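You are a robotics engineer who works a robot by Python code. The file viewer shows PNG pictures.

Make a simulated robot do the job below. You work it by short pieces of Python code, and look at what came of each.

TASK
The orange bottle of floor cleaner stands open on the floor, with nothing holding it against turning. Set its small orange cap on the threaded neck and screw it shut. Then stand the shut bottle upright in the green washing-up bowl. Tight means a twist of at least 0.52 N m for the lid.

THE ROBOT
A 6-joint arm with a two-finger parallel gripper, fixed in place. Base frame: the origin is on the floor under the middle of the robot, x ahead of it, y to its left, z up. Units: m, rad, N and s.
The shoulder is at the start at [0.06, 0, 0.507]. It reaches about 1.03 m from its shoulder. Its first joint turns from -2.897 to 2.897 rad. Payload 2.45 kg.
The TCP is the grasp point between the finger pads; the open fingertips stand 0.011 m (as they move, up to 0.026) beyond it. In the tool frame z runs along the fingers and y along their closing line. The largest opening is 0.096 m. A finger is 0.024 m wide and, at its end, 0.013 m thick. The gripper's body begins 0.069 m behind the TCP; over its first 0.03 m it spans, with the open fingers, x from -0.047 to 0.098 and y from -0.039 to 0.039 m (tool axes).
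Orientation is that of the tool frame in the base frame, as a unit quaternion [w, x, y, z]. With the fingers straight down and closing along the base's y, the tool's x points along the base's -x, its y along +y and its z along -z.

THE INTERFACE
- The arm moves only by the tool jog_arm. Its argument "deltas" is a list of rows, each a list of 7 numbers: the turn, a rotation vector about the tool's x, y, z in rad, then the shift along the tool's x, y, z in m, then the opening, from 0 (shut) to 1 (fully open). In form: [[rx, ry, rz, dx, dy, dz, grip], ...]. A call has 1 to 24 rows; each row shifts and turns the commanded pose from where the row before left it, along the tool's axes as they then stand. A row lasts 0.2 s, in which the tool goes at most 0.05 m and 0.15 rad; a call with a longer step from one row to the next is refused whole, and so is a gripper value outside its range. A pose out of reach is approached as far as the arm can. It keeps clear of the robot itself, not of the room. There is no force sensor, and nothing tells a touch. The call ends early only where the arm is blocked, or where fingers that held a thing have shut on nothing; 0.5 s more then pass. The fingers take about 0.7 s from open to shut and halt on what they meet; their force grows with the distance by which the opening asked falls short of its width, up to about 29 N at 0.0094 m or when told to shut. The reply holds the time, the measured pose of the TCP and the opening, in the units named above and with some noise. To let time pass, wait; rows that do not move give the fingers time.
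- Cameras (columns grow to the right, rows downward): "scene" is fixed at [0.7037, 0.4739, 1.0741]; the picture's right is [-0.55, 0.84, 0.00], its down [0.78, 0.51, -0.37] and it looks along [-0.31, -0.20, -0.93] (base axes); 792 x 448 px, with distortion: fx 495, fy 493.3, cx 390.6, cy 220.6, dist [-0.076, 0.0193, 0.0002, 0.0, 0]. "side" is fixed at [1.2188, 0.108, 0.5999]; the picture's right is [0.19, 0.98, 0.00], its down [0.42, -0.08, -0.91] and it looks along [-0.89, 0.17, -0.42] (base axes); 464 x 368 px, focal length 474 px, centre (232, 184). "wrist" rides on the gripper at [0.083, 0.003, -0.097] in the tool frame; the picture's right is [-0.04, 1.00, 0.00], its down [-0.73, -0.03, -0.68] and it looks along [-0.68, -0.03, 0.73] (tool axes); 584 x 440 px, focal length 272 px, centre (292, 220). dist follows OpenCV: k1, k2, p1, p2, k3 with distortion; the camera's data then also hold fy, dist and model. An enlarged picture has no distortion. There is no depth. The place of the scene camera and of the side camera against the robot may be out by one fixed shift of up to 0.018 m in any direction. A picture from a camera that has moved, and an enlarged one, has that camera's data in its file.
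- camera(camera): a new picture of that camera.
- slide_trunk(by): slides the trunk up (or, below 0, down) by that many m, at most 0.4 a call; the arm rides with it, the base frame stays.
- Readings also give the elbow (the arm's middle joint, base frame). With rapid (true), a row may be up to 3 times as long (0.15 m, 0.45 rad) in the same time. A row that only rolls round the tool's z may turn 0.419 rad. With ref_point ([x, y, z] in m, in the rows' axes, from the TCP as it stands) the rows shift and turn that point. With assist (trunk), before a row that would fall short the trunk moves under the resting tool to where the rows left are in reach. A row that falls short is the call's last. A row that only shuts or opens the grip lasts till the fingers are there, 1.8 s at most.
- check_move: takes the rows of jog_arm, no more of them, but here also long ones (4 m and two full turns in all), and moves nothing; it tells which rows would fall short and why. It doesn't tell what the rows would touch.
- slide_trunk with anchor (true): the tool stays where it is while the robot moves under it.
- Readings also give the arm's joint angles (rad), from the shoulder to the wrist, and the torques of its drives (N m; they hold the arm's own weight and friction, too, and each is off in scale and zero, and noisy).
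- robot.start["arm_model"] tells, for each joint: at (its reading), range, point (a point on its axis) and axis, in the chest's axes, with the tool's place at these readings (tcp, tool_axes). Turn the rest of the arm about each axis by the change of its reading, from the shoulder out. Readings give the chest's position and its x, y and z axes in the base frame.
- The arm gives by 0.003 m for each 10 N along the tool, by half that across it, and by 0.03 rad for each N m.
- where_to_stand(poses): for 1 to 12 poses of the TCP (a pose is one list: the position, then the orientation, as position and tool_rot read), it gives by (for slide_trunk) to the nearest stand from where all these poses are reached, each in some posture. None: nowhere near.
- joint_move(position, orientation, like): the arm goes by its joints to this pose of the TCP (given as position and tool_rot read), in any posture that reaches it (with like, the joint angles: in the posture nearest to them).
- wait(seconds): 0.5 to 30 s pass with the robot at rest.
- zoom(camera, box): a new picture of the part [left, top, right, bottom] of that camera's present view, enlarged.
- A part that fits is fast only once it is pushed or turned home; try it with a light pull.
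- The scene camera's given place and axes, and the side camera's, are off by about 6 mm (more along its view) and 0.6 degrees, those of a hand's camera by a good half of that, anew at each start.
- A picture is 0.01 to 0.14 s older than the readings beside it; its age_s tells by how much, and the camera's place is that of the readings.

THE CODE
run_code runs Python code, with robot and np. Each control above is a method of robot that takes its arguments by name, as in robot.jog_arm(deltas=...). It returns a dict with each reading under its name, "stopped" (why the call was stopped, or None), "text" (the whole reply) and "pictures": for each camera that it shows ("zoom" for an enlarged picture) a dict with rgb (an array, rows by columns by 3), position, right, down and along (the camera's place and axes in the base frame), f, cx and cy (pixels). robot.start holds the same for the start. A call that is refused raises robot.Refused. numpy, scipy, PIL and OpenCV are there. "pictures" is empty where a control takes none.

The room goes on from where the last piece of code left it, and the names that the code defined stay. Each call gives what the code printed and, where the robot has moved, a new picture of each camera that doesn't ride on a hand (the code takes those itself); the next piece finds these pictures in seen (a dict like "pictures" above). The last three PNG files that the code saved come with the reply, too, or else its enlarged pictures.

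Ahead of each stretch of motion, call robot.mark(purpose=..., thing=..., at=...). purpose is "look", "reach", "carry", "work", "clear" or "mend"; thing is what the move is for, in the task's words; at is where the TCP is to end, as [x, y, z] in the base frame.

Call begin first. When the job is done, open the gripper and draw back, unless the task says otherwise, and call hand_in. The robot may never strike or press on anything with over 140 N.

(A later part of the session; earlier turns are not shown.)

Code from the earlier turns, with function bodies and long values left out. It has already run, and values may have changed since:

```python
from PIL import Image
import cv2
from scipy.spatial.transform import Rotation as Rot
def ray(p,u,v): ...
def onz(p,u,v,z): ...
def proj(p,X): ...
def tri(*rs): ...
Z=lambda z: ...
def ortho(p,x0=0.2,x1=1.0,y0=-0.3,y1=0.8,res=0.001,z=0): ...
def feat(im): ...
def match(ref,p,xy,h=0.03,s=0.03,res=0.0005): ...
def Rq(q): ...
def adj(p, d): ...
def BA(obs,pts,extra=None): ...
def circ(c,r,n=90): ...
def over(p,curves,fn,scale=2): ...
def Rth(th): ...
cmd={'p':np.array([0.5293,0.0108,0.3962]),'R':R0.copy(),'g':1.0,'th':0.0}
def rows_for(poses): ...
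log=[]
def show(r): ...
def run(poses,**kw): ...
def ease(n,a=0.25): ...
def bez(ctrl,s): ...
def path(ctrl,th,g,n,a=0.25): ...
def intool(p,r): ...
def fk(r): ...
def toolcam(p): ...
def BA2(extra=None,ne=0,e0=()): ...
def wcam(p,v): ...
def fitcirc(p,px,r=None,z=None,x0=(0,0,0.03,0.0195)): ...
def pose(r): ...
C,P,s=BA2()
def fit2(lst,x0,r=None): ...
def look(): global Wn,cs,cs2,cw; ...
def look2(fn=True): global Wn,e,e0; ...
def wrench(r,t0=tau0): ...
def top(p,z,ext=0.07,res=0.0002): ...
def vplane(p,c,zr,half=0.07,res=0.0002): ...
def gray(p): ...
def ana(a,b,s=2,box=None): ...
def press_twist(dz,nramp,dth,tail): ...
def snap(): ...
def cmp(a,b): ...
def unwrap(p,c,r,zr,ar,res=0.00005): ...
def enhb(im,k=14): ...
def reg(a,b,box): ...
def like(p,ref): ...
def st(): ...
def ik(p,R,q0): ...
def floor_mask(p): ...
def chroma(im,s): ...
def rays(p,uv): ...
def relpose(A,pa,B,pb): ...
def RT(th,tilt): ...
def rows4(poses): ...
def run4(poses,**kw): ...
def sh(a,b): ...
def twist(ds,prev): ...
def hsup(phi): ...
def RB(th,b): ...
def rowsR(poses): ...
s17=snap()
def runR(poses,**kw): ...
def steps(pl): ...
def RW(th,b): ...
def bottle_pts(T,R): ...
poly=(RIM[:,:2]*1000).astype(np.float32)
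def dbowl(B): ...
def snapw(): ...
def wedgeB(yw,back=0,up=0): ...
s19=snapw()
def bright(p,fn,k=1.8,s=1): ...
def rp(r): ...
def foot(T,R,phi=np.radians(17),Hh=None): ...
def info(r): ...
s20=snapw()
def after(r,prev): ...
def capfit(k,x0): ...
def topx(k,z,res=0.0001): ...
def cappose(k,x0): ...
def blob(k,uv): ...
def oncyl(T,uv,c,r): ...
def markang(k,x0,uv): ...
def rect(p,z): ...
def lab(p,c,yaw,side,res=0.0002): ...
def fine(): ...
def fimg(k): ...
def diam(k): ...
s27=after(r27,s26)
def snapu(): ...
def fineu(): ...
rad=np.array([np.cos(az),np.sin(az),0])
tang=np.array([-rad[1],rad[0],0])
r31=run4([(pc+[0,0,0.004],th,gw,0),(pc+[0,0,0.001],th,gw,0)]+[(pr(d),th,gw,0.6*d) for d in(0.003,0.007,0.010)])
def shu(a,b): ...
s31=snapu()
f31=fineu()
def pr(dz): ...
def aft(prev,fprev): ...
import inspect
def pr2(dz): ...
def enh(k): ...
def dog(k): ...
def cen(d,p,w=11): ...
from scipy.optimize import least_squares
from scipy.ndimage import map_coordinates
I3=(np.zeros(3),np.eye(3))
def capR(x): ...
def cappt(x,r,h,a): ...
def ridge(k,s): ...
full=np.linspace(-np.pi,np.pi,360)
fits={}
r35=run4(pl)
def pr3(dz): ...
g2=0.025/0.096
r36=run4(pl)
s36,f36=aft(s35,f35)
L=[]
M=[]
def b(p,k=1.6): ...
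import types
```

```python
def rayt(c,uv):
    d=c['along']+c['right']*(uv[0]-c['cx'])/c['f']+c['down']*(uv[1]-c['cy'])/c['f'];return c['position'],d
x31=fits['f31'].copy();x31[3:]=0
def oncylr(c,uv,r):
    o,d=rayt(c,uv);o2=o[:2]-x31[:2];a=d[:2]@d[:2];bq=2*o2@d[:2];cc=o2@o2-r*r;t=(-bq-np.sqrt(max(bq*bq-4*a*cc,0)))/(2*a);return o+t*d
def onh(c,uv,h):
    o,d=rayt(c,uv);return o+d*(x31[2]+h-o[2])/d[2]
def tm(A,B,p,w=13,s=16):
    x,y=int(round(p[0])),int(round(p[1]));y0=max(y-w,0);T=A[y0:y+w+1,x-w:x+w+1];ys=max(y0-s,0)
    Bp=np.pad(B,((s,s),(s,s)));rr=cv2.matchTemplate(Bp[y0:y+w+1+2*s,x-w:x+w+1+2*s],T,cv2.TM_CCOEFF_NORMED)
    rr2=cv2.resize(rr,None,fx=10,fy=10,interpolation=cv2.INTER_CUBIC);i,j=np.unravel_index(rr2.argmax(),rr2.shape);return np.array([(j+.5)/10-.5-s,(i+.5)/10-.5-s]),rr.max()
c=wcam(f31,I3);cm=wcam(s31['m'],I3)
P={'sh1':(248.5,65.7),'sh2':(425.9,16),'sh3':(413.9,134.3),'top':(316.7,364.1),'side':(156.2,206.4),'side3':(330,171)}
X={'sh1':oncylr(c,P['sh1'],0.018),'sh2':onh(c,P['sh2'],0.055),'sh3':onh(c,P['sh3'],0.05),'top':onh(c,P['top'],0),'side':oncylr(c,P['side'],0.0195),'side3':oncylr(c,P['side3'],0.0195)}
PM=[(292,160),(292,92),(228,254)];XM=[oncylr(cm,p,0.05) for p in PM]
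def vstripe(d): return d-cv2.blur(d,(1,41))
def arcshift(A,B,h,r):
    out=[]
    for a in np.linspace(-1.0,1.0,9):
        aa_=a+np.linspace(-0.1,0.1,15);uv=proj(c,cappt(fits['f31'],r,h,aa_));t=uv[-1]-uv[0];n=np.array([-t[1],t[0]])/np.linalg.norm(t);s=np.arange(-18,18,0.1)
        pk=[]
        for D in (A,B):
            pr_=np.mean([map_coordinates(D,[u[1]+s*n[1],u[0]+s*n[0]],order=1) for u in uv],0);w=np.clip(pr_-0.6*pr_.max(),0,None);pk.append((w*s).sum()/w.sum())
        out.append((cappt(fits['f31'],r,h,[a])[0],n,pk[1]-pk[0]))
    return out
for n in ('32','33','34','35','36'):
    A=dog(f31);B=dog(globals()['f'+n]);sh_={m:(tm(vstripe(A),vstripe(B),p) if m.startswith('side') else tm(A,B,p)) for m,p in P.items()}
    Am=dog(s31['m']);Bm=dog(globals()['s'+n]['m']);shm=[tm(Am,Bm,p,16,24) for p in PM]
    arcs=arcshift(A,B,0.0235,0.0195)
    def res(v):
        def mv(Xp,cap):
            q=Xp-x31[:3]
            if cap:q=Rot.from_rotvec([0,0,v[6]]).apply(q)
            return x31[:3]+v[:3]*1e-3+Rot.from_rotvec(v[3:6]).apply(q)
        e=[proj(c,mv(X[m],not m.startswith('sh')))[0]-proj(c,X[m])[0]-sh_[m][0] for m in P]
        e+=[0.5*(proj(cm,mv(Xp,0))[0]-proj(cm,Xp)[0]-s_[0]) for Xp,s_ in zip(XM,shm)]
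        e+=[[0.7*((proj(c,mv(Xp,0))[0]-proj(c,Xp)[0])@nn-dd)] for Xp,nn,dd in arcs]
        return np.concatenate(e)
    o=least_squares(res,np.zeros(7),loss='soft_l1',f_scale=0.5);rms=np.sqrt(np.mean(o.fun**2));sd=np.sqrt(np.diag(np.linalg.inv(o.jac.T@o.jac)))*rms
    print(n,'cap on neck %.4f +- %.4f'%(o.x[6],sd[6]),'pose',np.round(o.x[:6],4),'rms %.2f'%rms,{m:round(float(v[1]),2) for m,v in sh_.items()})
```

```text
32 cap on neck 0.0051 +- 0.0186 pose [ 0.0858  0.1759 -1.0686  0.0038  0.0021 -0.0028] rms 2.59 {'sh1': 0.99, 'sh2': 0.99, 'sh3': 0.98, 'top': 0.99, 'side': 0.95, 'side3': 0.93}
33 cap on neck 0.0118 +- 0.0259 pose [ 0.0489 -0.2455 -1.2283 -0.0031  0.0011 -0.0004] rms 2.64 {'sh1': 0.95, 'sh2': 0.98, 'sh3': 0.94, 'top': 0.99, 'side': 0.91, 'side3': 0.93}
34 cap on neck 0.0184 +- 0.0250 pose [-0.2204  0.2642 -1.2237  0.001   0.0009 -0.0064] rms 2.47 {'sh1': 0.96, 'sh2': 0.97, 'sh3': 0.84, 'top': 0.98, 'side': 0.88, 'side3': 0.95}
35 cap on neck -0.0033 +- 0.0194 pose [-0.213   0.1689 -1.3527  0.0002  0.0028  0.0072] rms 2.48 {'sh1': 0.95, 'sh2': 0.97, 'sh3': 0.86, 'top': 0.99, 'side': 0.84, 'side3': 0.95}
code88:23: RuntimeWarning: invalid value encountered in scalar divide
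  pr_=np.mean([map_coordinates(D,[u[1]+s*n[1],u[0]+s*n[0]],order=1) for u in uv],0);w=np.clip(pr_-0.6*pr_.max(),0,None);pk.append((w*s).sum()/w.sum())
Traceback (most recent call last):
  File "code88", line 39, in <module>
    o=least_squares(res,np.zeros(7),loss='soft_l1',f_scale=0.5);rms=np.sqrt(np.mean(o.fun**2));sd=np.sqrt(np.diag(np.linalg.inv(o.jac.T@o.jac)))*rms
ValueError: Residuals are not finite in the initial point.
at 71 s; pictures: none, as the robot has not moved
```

```python
def arcshift(A,B,h,r):
    out=[]
    for a in np.linspace(-0.9,0.9,9):
        aa_=a+np.linspace(-0.1,0.1,15);uv=proj(c,cappt(fits['f31'],r,h,aa_));t=uv[-1]-uv[0];n=np.array([-t[1],t[0]])/np.linalg.norm(t);s=np.arange(-14,14,0.1)
        pk=[]
        for D in (A,B):
            pr_=np.mean([map_coordinates(D,[u[1]+s*n[1],u[0]+s*n[0]],order=3) for u in uv],0);pk.append(s[pr_.argmax()])
        out.append((cappt(fits['f31'],r,h,[a])[0],n,pk[1]-pk[0]))
    return out
def rd(k):
    g=k['rgb'][...,2].astype(np.float32);return cv2.GaussianBlur(g,(0,0),1.2)-cv2.GaussianBlur(g,(0,0),3)
def capon(fk_,sk_,name='',verbose=False):
    A=dog(f31);B=dog(fk_);sh_={m:(tm(vstripe(A),vstripe(B),p) if m.startswith('side') else tm(A,B,p)) for m,p in P.items()}
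    Am=dog(s31['m']);Bm=dog(sk_['m']);shm=[tm(Am,Bm,p,16,24) for p in PM]
    arcs=arcshift(rd(f31),rd(fk_),0.0235,0.0195)
    def res(v):
        def mv(Xp,cap):
            q=Xp-x31[:3]
            if cap:q=Rot.from_rotvec([0,0,v[6]]).apply(q)
            return x31[:3]+v[:3]*1e-3+Rot.from_rotvec(v[3:6]).apply(q)
        e=[proj(c,mv(X[m],not m.startswith('sh')))[0]-proj(c,X[m])[0]-sh_[m][0] for m in P]
        e+=[0.5*(proj(cm,mv(Xp,0))[0]-proj(cm,Xp)[0]-s_[0]) for Xp,s_ in zip(XM,shm)]
        e+=[[0.7*((proj(c,mv(Xp,0))[0]-proj(c,Xp)[0])@nn-dd)] for Xp,nn,dd in arcs]
        return np.concatenate(e)
    o=least_squares(res,np.zeros(7),loss='cauchy',f_scale=0.6,x_scale=[1,1,1,.01,.01,.01,.01]);rms=1.48*np.median(abs(o.fun));sd=np.sqrt(np.diag(np.linalg.inv(o.jac.T@o.jac)))*rms
    print(name,'cap on neck %.4f +- %.4f'%(o.x[6],sd[6]),'pose',np.round(o.x[:6],4),'mad %.2f'%rms)
    if verbose: print(np.round(o.fun,1))
for n in ('32','33','34','35','36'): capon(globals()['f'+n],globals()['s'+n],n,True)
```

```text
32 cap on neck 0.0058 +- 0.0017 pose [ 0.2207  0.1677 -1.3184  0.004   0.0017 -0.0021] mad 0.23
[ 0.5 -1.8 -0.3 -0.1  0.7 -0.2  0.3  1.2  0.1 -0.1 -0.3 -0.   0.   0.
 -0.1  0.2  0.1  0.2 -0.5 -0.3 -0.1  0.1  0.1  0.2  0.2  0.1  0.1]
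33 cap on neck 0.0093 +- 0.0032 pose [ 0.0869 -0.2474 -1.2849 -0.0022  0.0012  0.0029] mad 0.37
[ 1.2 -2.8 -0.3  1.9  0.3 -0.2  0.5  0.2  0.3  0.3 -0.2  0.1  0.2 -0.
  0.   0.2 -0.3  0.3 -0.7 -0.7 -0.4 -0.3 -0.  -0.   0.   0.1  0.1]
34 cap on neck 0.0112 +- 0.0031 pose [-0.1001  0.2555 -1.4765  0.002   0.0008 -0.0043] mad 0.31
[ 0.3 -1.3  0.1  0.3 -1.1 -0.5 -0.5  0.2 -1.7  2.5  0.3  0.  -0.2  0.1
 -0.   0.1 -0.1  0.7  0.  -0.1  0.1  0.   0.2 -0.1 -0.3 -0.1 -0.3]
35 cap on neck -0.0019 +- 0.0027 pose [-0.2157  0.1271 -1.3104 -0.0001  0.0032  0.0078] mad 0.31
[-0.1 -1.3  0.4  0.4 -0.6 -2.3 -0.9  0.2  0.1  0.8  0.2 -0.5  0.   0.2
  0.1 -0.1 -0.3  1.   0.  -0.1  0.1  0.   0.2 -0.1 -0.2 -0.2 -0.2]
36 cap on neck -0.0004 +- 0.0025 pose [ 0.0697 -0.6572  0.5759 -0.0021  0.0063  0.0067] mad 0.28
[ 1.3 -1.7 -0.3  0.6 -0.1 -1.1 -0.1  0.2 -0.1  1.4  0.2  0.   0.  -0.1
  0.2  0.1 -0.3  0.8 -0.  -0.1  0.  -0.1  0.1 -0.2 -0.2 -0.2 -0.2]
at 71 s; pictures: none, as the robot has not moved
```

```python
t_,R_=pose(r36);e=Rot.from_matrix(Rth(-0.8).T@R_).as_rotvec();th0=-0.8+e[2]
print(t_,e,th0,'tilt about tang,rad',(Rth(-0.8)@e)@tang,(Rth(-0.8)@e)@rad)
p0=t_-np.array([0,0,0.003])-rad*0.0006
print(p0,pr(0.005))
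cmd.update(p=p0.copy(),R=R_,g=g2,th=th0,tilt=0.003)
def pr4(dz): return p0+(pr2(dz)-pr2(0.005))
robot.mark(purpose='work',thing='small orange cap',at=[float(v) for v in pr4(0.0305)])
pl=[(pr4(dz),th0,g2,0.6*dz) for dz in (0.011,0.018,0.024,0.028,0.0305)]
pl+=[(pr4(0.0305),th0+0.03+0.012*i,g2,0.6*0.0305) for i in range(19)]
r37=run4(pl)
s37,f37=aft(s36,f36);capon(f37,s37,'37',True)
```

```text
[0.1183 0.5814 0.2776] [ 0.0049 -0.0076 -0.0014] -0.8013520165297549 tilt about tang,rad -0.0028924185561675624 -0.008617551116316072
[0.1182 0.5809 0.2746] [0.118  0.5804 0.2745]
t 75.8 stop None pos [0.1182, 0.58, 0.276] err mm [ 0.5  4.3 26.9] rot err [-0.0099 -0.0122 -0.0312] w 0.0292 
  q [-1.471, 0.777, 0.0, 1.709, -0.003, 0.661, 0.888] tau [0.49, 7.4, 1.58, 7.54, 0.12, -0.35, 0.84]
  dtau [ 0.89 39.6  15.54  0.52 -0.52  0.67]
side: cap [-0.39 -0.04  0.9 ] label [-8.89 -0.96  0.6 ]  scene: cap [-2.79 -7.89  0.5 ]
37 cap on neck -0.0100 +- 0.0024 pose [ 0.0486 -0.6688 -0.4928  0.001   0.0016 -0.0213] mad 0.24
[ 3.2 -1.9 -1.7  1.   0.3  0.4 -0.5 -0.1 -0.   2.   0.3 -0.2 -0.1 -0.1
 -0.  -0.2 -0.3  0.2 -0.  -0.1  0.   0.1  0.2 -0.3 -0.2  0.  -0.1]
at 76 s; pictures: scene, side, z0.png, z1.png, z2.png
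```

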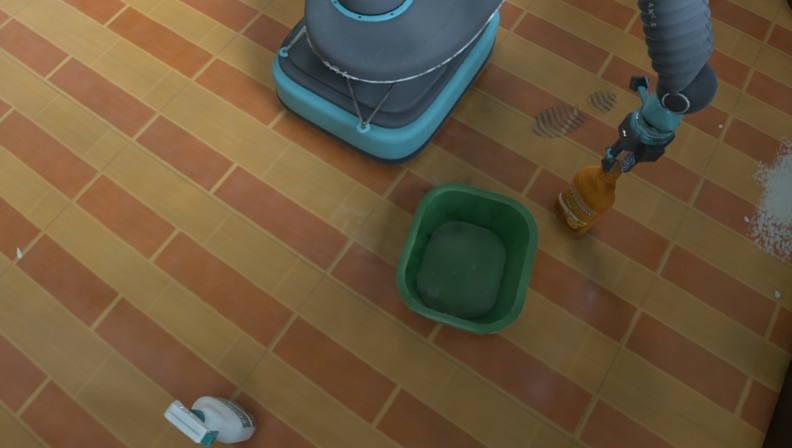

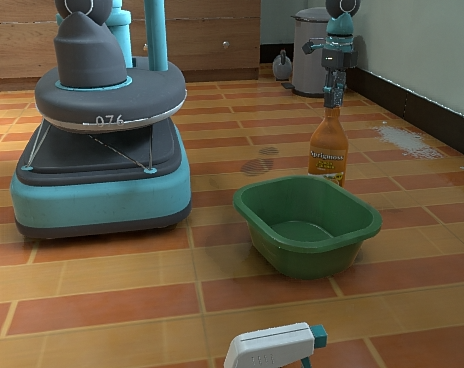

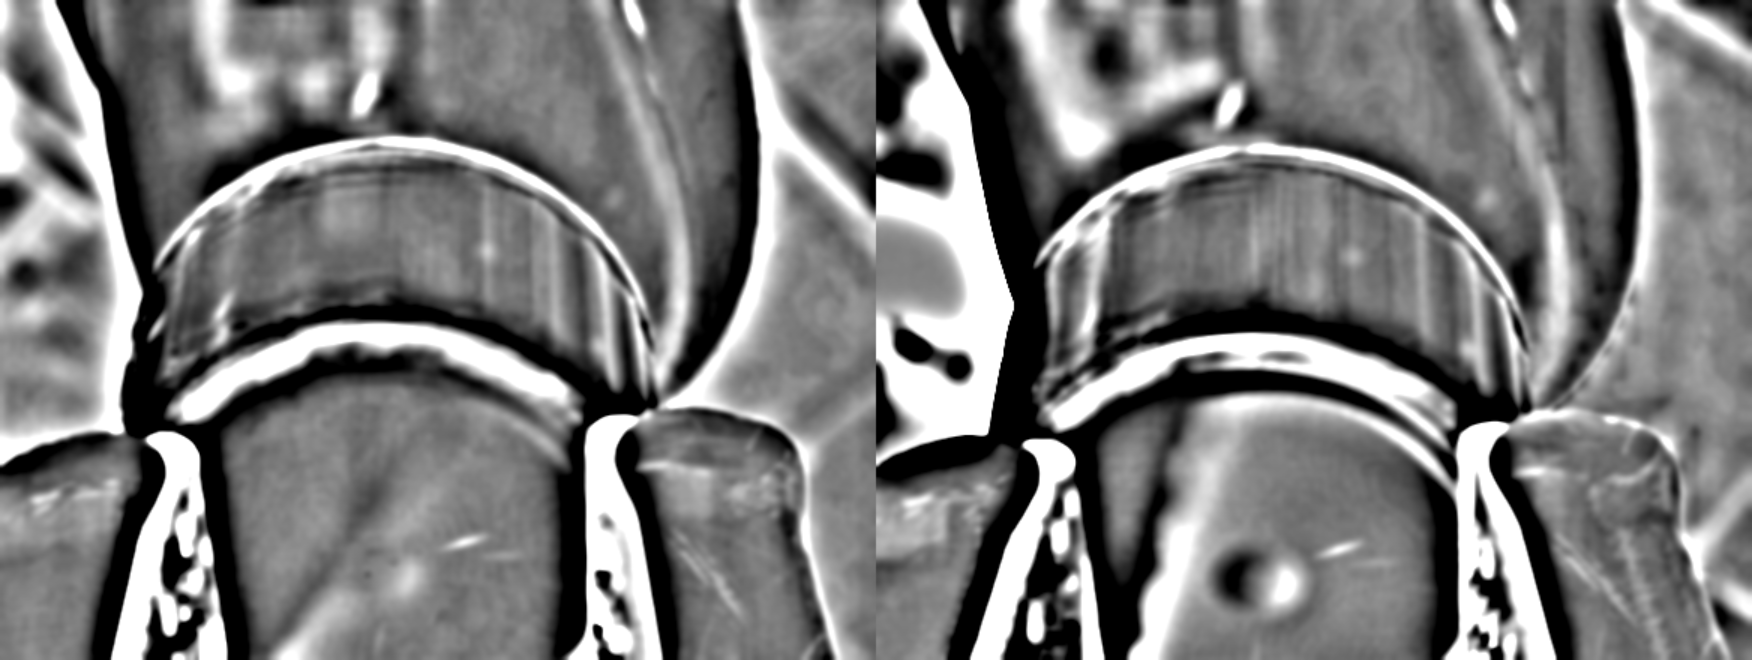

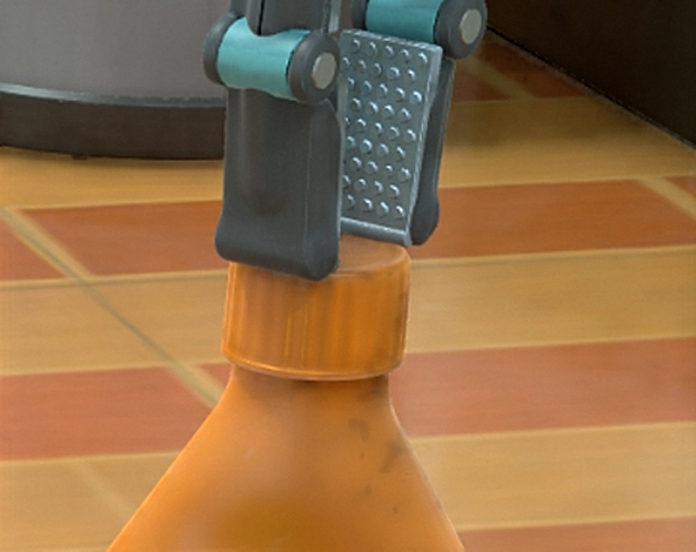

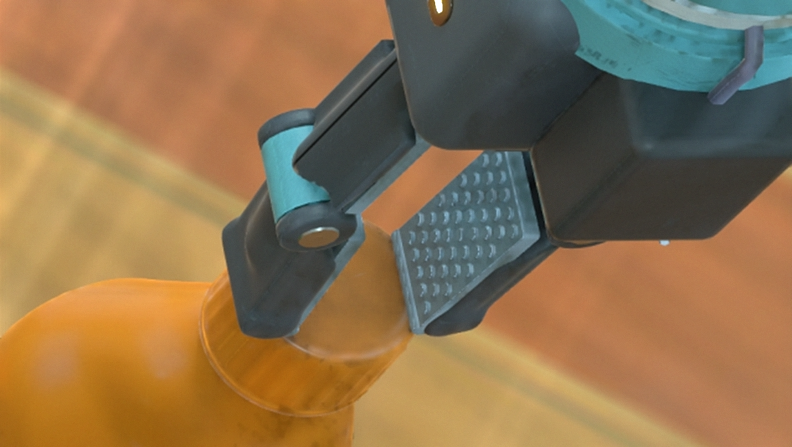

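```python
cs=[pose(r)[0]+pose(r)[1]@np.array([0.0009,y,0.0235]) for r,y in ((r31,-0.0002),(r36,-0.0009),(r37,-0.0009),(r35,0))]
print(np.round(cs,4));cb=np.mean(cs[1:],0)
G=np.array([cb[0],cb[1],0.2515]);thg=cmd['th']
robot.mark(purpose='reach',thing='orange bottle of floor cleaner',at=[float(v) for v in G])
pl=[(pr4(dz),thg,g2,max(0.6*dz,0)) for dz in (0.025,0.016,0.007,-0.003)]
top_=pr4(-0.003)
pl+=[(top_,thg,0.55,0)]
pl+=[(top_+(G-top_)*s,thg,0.55,0) for s in (0.25,0.72,1.0)]
pl+=[(G,thg,0.0,0)]
r38=run4(pl)
s38=snapw();bright(s38['k'],'z0.png',1.6,1);bright(Z(robot.zoom(camera='side',box=[275,75,390,186])),'z1.png',1.4,1.3)
```

```text
[[0.1184 0.5799 0.253 ]
 [0.1185 0.5802 0.2541]
 [0.1185 0.5791 0.2518]
 [0.1186 0.5797 0.2515]]
t 79.2 stop None pos [0.1192, 0.58, 0.2522] err mm [0.7 0.3 0.7] rot err [ 0.0047  0.0055 -0.0015] w 0.0395 
  q [-1.468, 0.812, 0.0, 1.714, 0.005, 0.621, 0.906] tau [-0.55, -32.11, 1.76, -8.5, -0.34, 0.22, 0.13]
  dtau [-0.15  0.09 -0.5   0.06  0.05 -0.04]
at 79 s; pictures: scene, side, z0.png, z1.png
```

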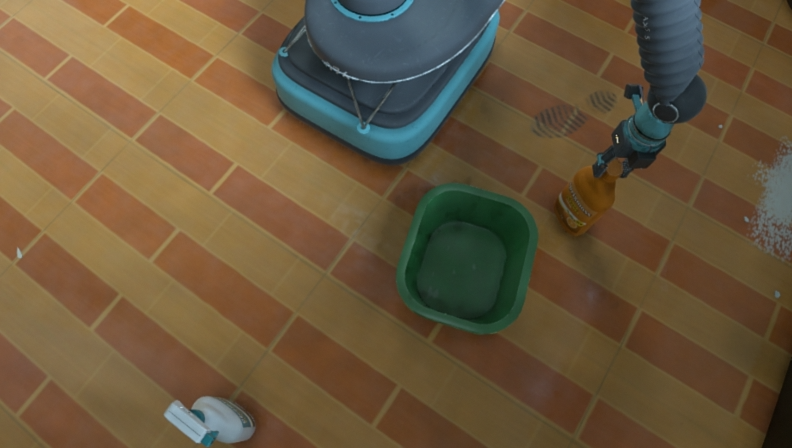

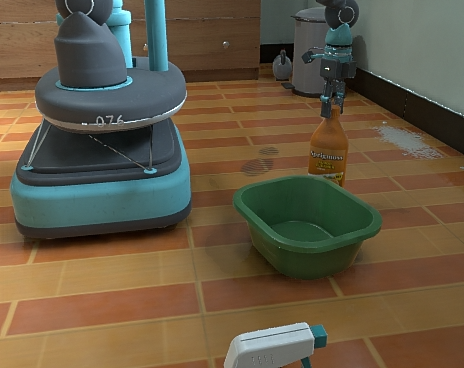

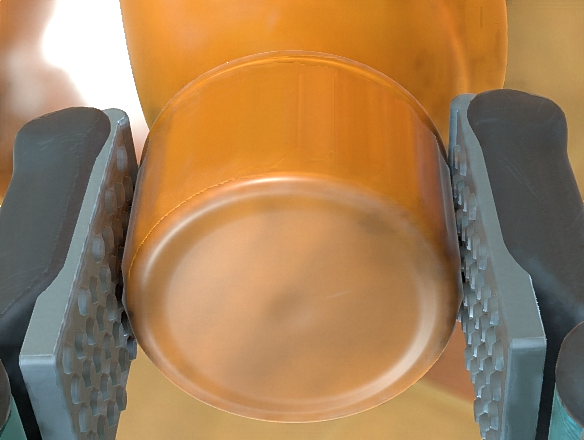

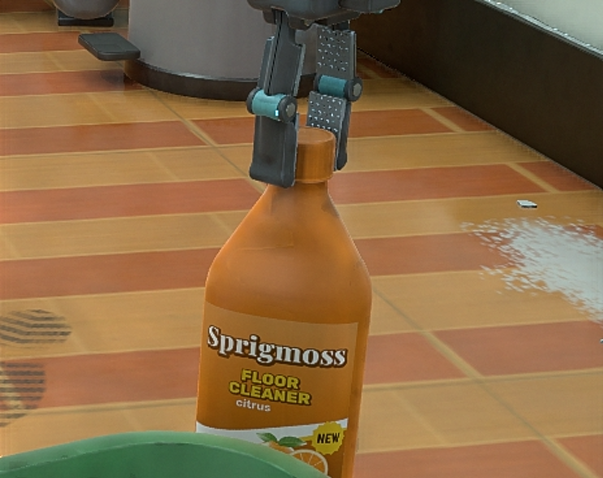

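```python
Bc=np.array([0.368,0.432,0.268]);S=cmd['p'].copy();cmd['R']=Rth(cmd['th'])
pl=path([S+[0,0,0.21],(S+Bc)/2+[0,0,0.16],Bc+[0,0,0.16],Bc],cmd['th'],0.0,17)
print(steps([(p,Rth(t),g) for p,t,g in pl]))
for p,t,g in pl: print(np.round(p,3),'foot z %.3f'%(p[2]-0.254),'axis to rim %.3f'%dbowl(p))
print(robot.check_move(deltas=rows_for(pl))['text'][:300])
zb=Z(robot.zoom(camera='scene',box=[370,165,650,345]));cb_=adj(zb,C['scene'])
im=np.clip(zb['rgb']*1.6,0,255).astype(np.uint8).copy()
for u in proj(cb_,np.c_[poly.reshape(-1,2)/1000,np.full(len(poly),0.107)]): cv2.circle(im,(int(u[0]),int(u[1])),1,(255,0,0),-1)
for u in proj(cb_,np.c_[0.368+0.052*np.cos(full[::10]),0.432+0.052*np.sin(full[::10]),np.full(36,0.004)]): cv2.circle(im,(int(u[0]),int(u[1])),1,(255,255,0),-1)
Image.fromarray(im).save('z0.png')
```

```text
(17, np.float64(0.0), np.float64(0.03759126130871376))
[0.119 0.58  0.256] foot z 0.002 axis to rim 0.126
[0.119 0.579 0.269] foot z 0.015 axis to rim 0.126
[0.12  0.579 0.291] foot z 0.037 axis to rim 0.124
[0.126 0.576 0.322] foot z 0.068 axis to rim 0.118
[0.138 0.568 0.356] foot z 0.102 axis to rim 0.104
[0.158 0.556 0.385] foot z 0.131 axis to rim 0.080
[0.186 0.539 0.403] foot z 0.149 axis to rim 0.048
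[0.218 0.521 0.412] foot z 0.158 axis to rim 0.013
[0.25  0.502 0.412] foot z 0.158 axis to rim -0.022
[0.282 0.483 0.404] foot z 0.150 axis to rim -0.056
[0.312 0.465 0.39 ] foot z 0.136 axis to rim -0.082
[0.338 0.45  0.367] foot z 0.113 axis to rim -0.104
[0.356 0.439 0.337] foot z 0.083 axis to rim -0.119
[0.365 0.434 0.308] foot z 0.054 axis to rim -0.126
[0.367 0.432 0.286] foot z 0.032 axis to rim -0.128
[0.368 0.432 0.272] foot z 0.018 axis to rim -0.129
[0.368 0.432 0.268] foot z 0.014 axis to rim -0.129
every row is in reach
at 79 s; pictures: scene, side, z0.png
```

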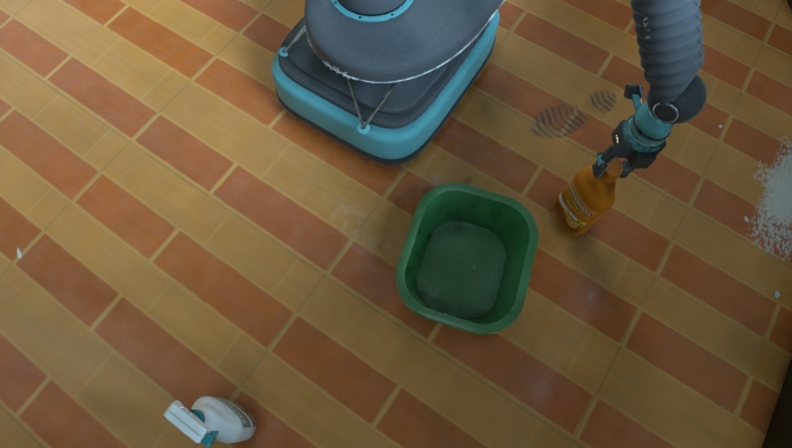

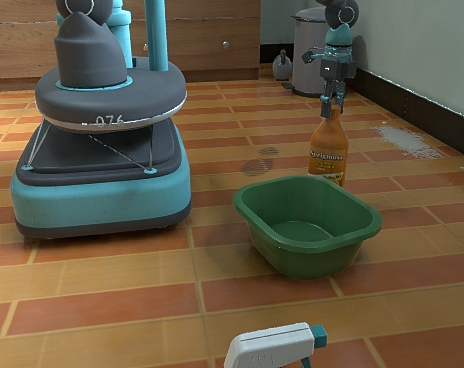

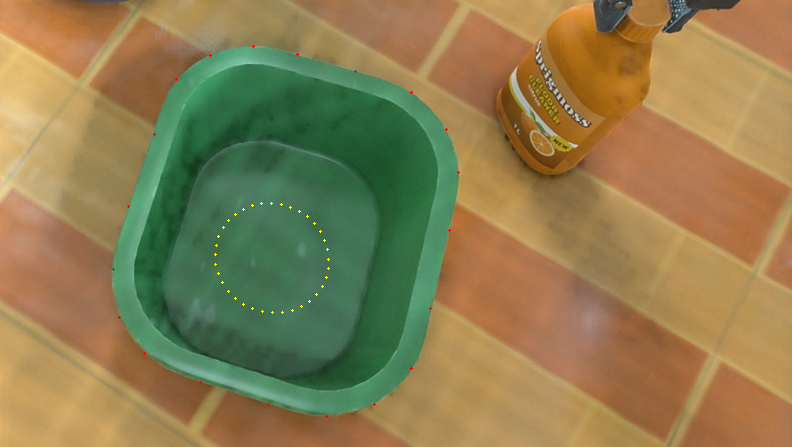

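```python
robot.mark(purpose='carry',thing='orange bottle of floor cleaner',at=[0.368,0.432,0.2545])
pl2=pl+[(np.array([0.368,0.432,z]),cmd['th'],0.0) for z in (0.264,0.260,0.257,0.2545)]
r39=run(pl2)
s39=snapw();print(reg(s38['k'],s39['k'],(150,150,440,430)))
bright(Z(robot.zoom(camera='scene',box=[370,165,650,345])),'z0.png',1.6,1);bright(Z(robot.zoom(camera='side',box=[200,90,420,290])),'z1.png',1.4,1.5)
Image.fromarray(np.hstack([b(s38['k']),b(s39['k']),b(s39['W'])])).save('z2.png')
```

```text
t 83.9 stop None pos [0.3681, 0.4329, 0.2567] err mm [0.1 0.9 2.2] rot err [ 0.0022  0.0069 -0.0015] w 0.0395 
  q [-0.951, 0.728, 0.0, 1.89, 0.002, 0.531, 0.393] tau [-0.68, -28.91, 1.1, -6.87, -0.46, -0.02, 0.14]
[0.44 0.13 0.68]
at 84 s; pictures: scene, side, z0.png, z1.png, z2.png
```

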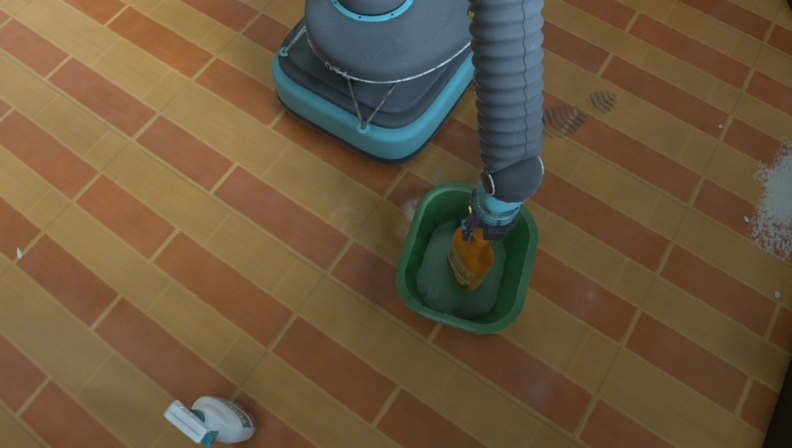

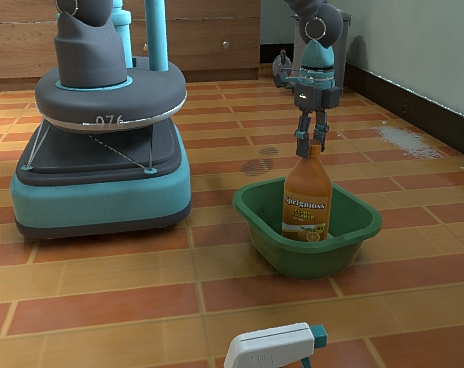

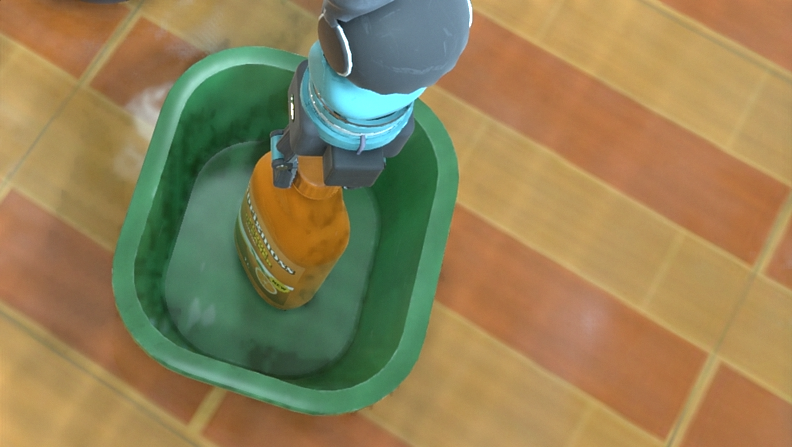

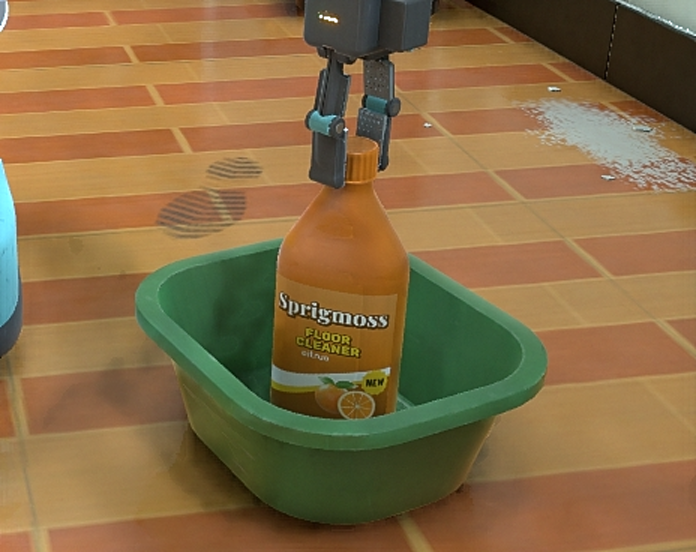

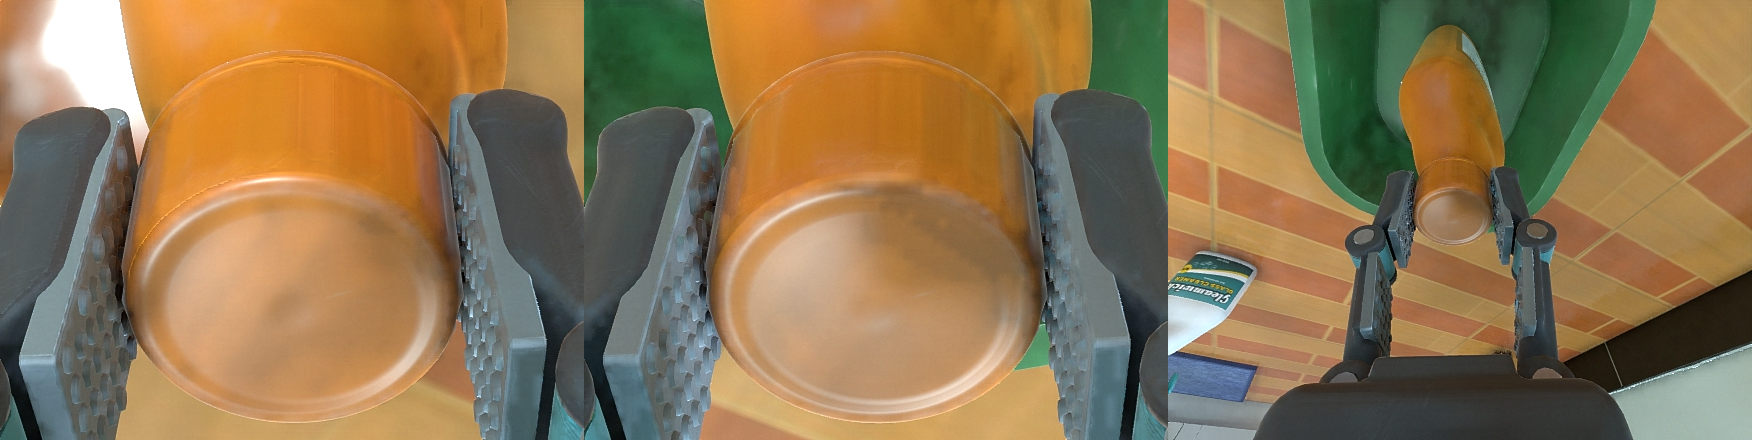

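```python
E=np.array([0.368,0.432,0.41])
robot.mark(purpose='clear',thing='orange bottle of floor cleaner',at=[float(v) for v in E])
S=cmd['p'].copy()
pl=[(S,cmd['th'],0.7)]+[(S+(E-S)*s,cmd['th'],0.7+0.3*min(1,2*s+0.2)) for s in ease(6)]
r40=run(pl)
zs=Z(robot.zoom(camera='side',box=[200,90,420,290]));zc=Z(robot.zoom(camera='scene',box=[370,165,650,345]))
bright(zc,'z0.png',1.6,1);bright(zs,'z1.png',1.4,1.5)
now=robot.camera(camera='scene')['pictures']['scene']
Image.fromarray(ana(robot.start['pictures']['scene'],now,s=1.5)).save('z2.png')
```

```text
t 86.5 stop None pos [0.3702, 0.433, 0.4126] err mm [2.2 1.  2.6] rot err [ 0.0028  0.0049 -0.0021] w 0.0962 
  q [-0.951, 0.463, 0.0, 1.843, -0.002, 0.843, 0.396] tau [-0.46, -25.96, 1.8, -8.96, -0.3, 0.34, 0.15]
at 86 s; pictures: scene, side, z0.png, z1.png, z2.png
```

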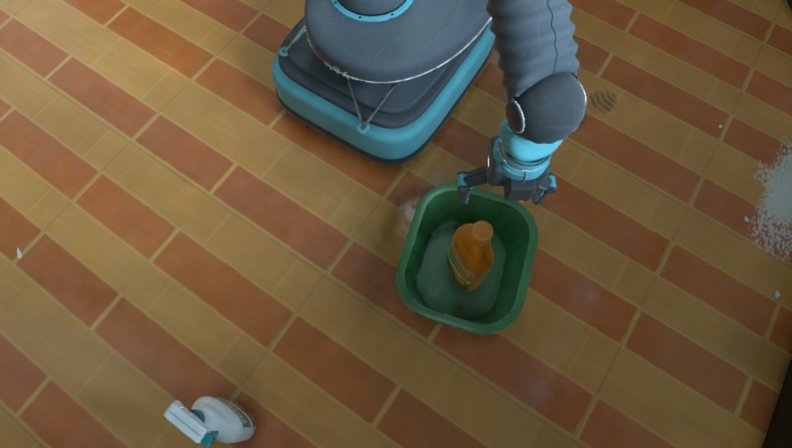

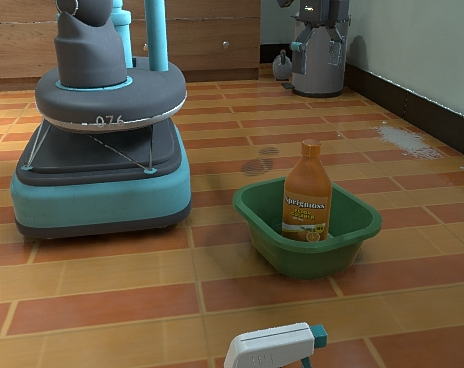

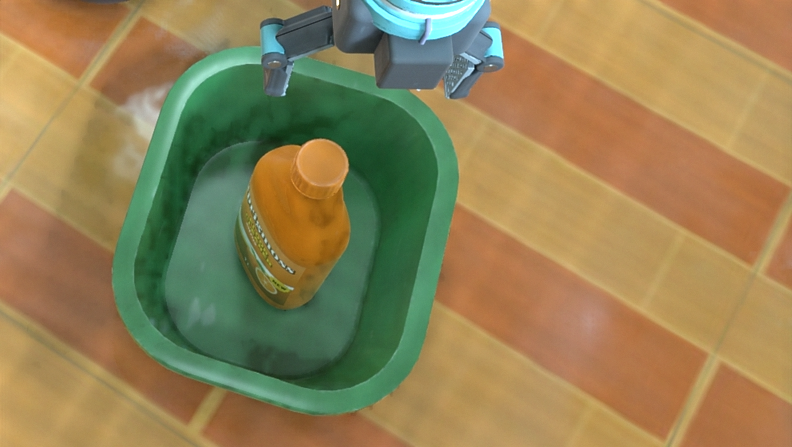

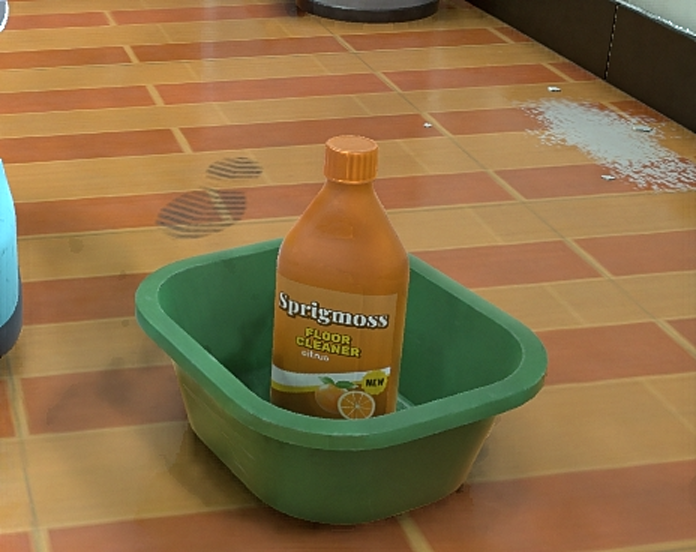

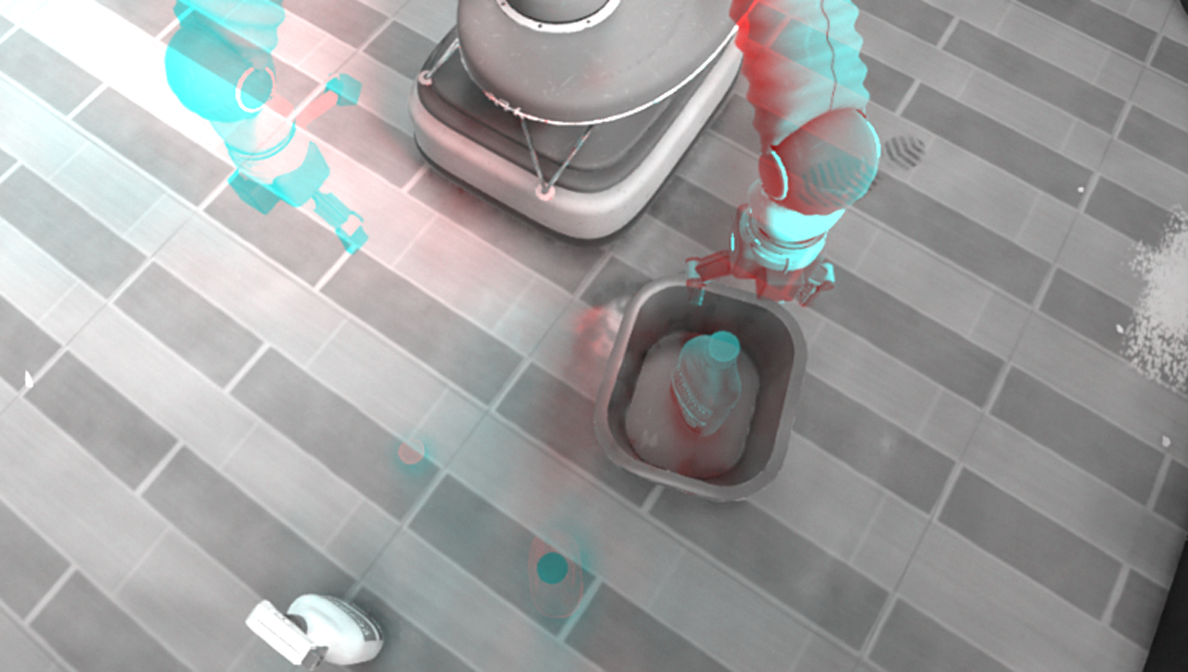

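Request:
hand_in()

```text
Handed in.
```

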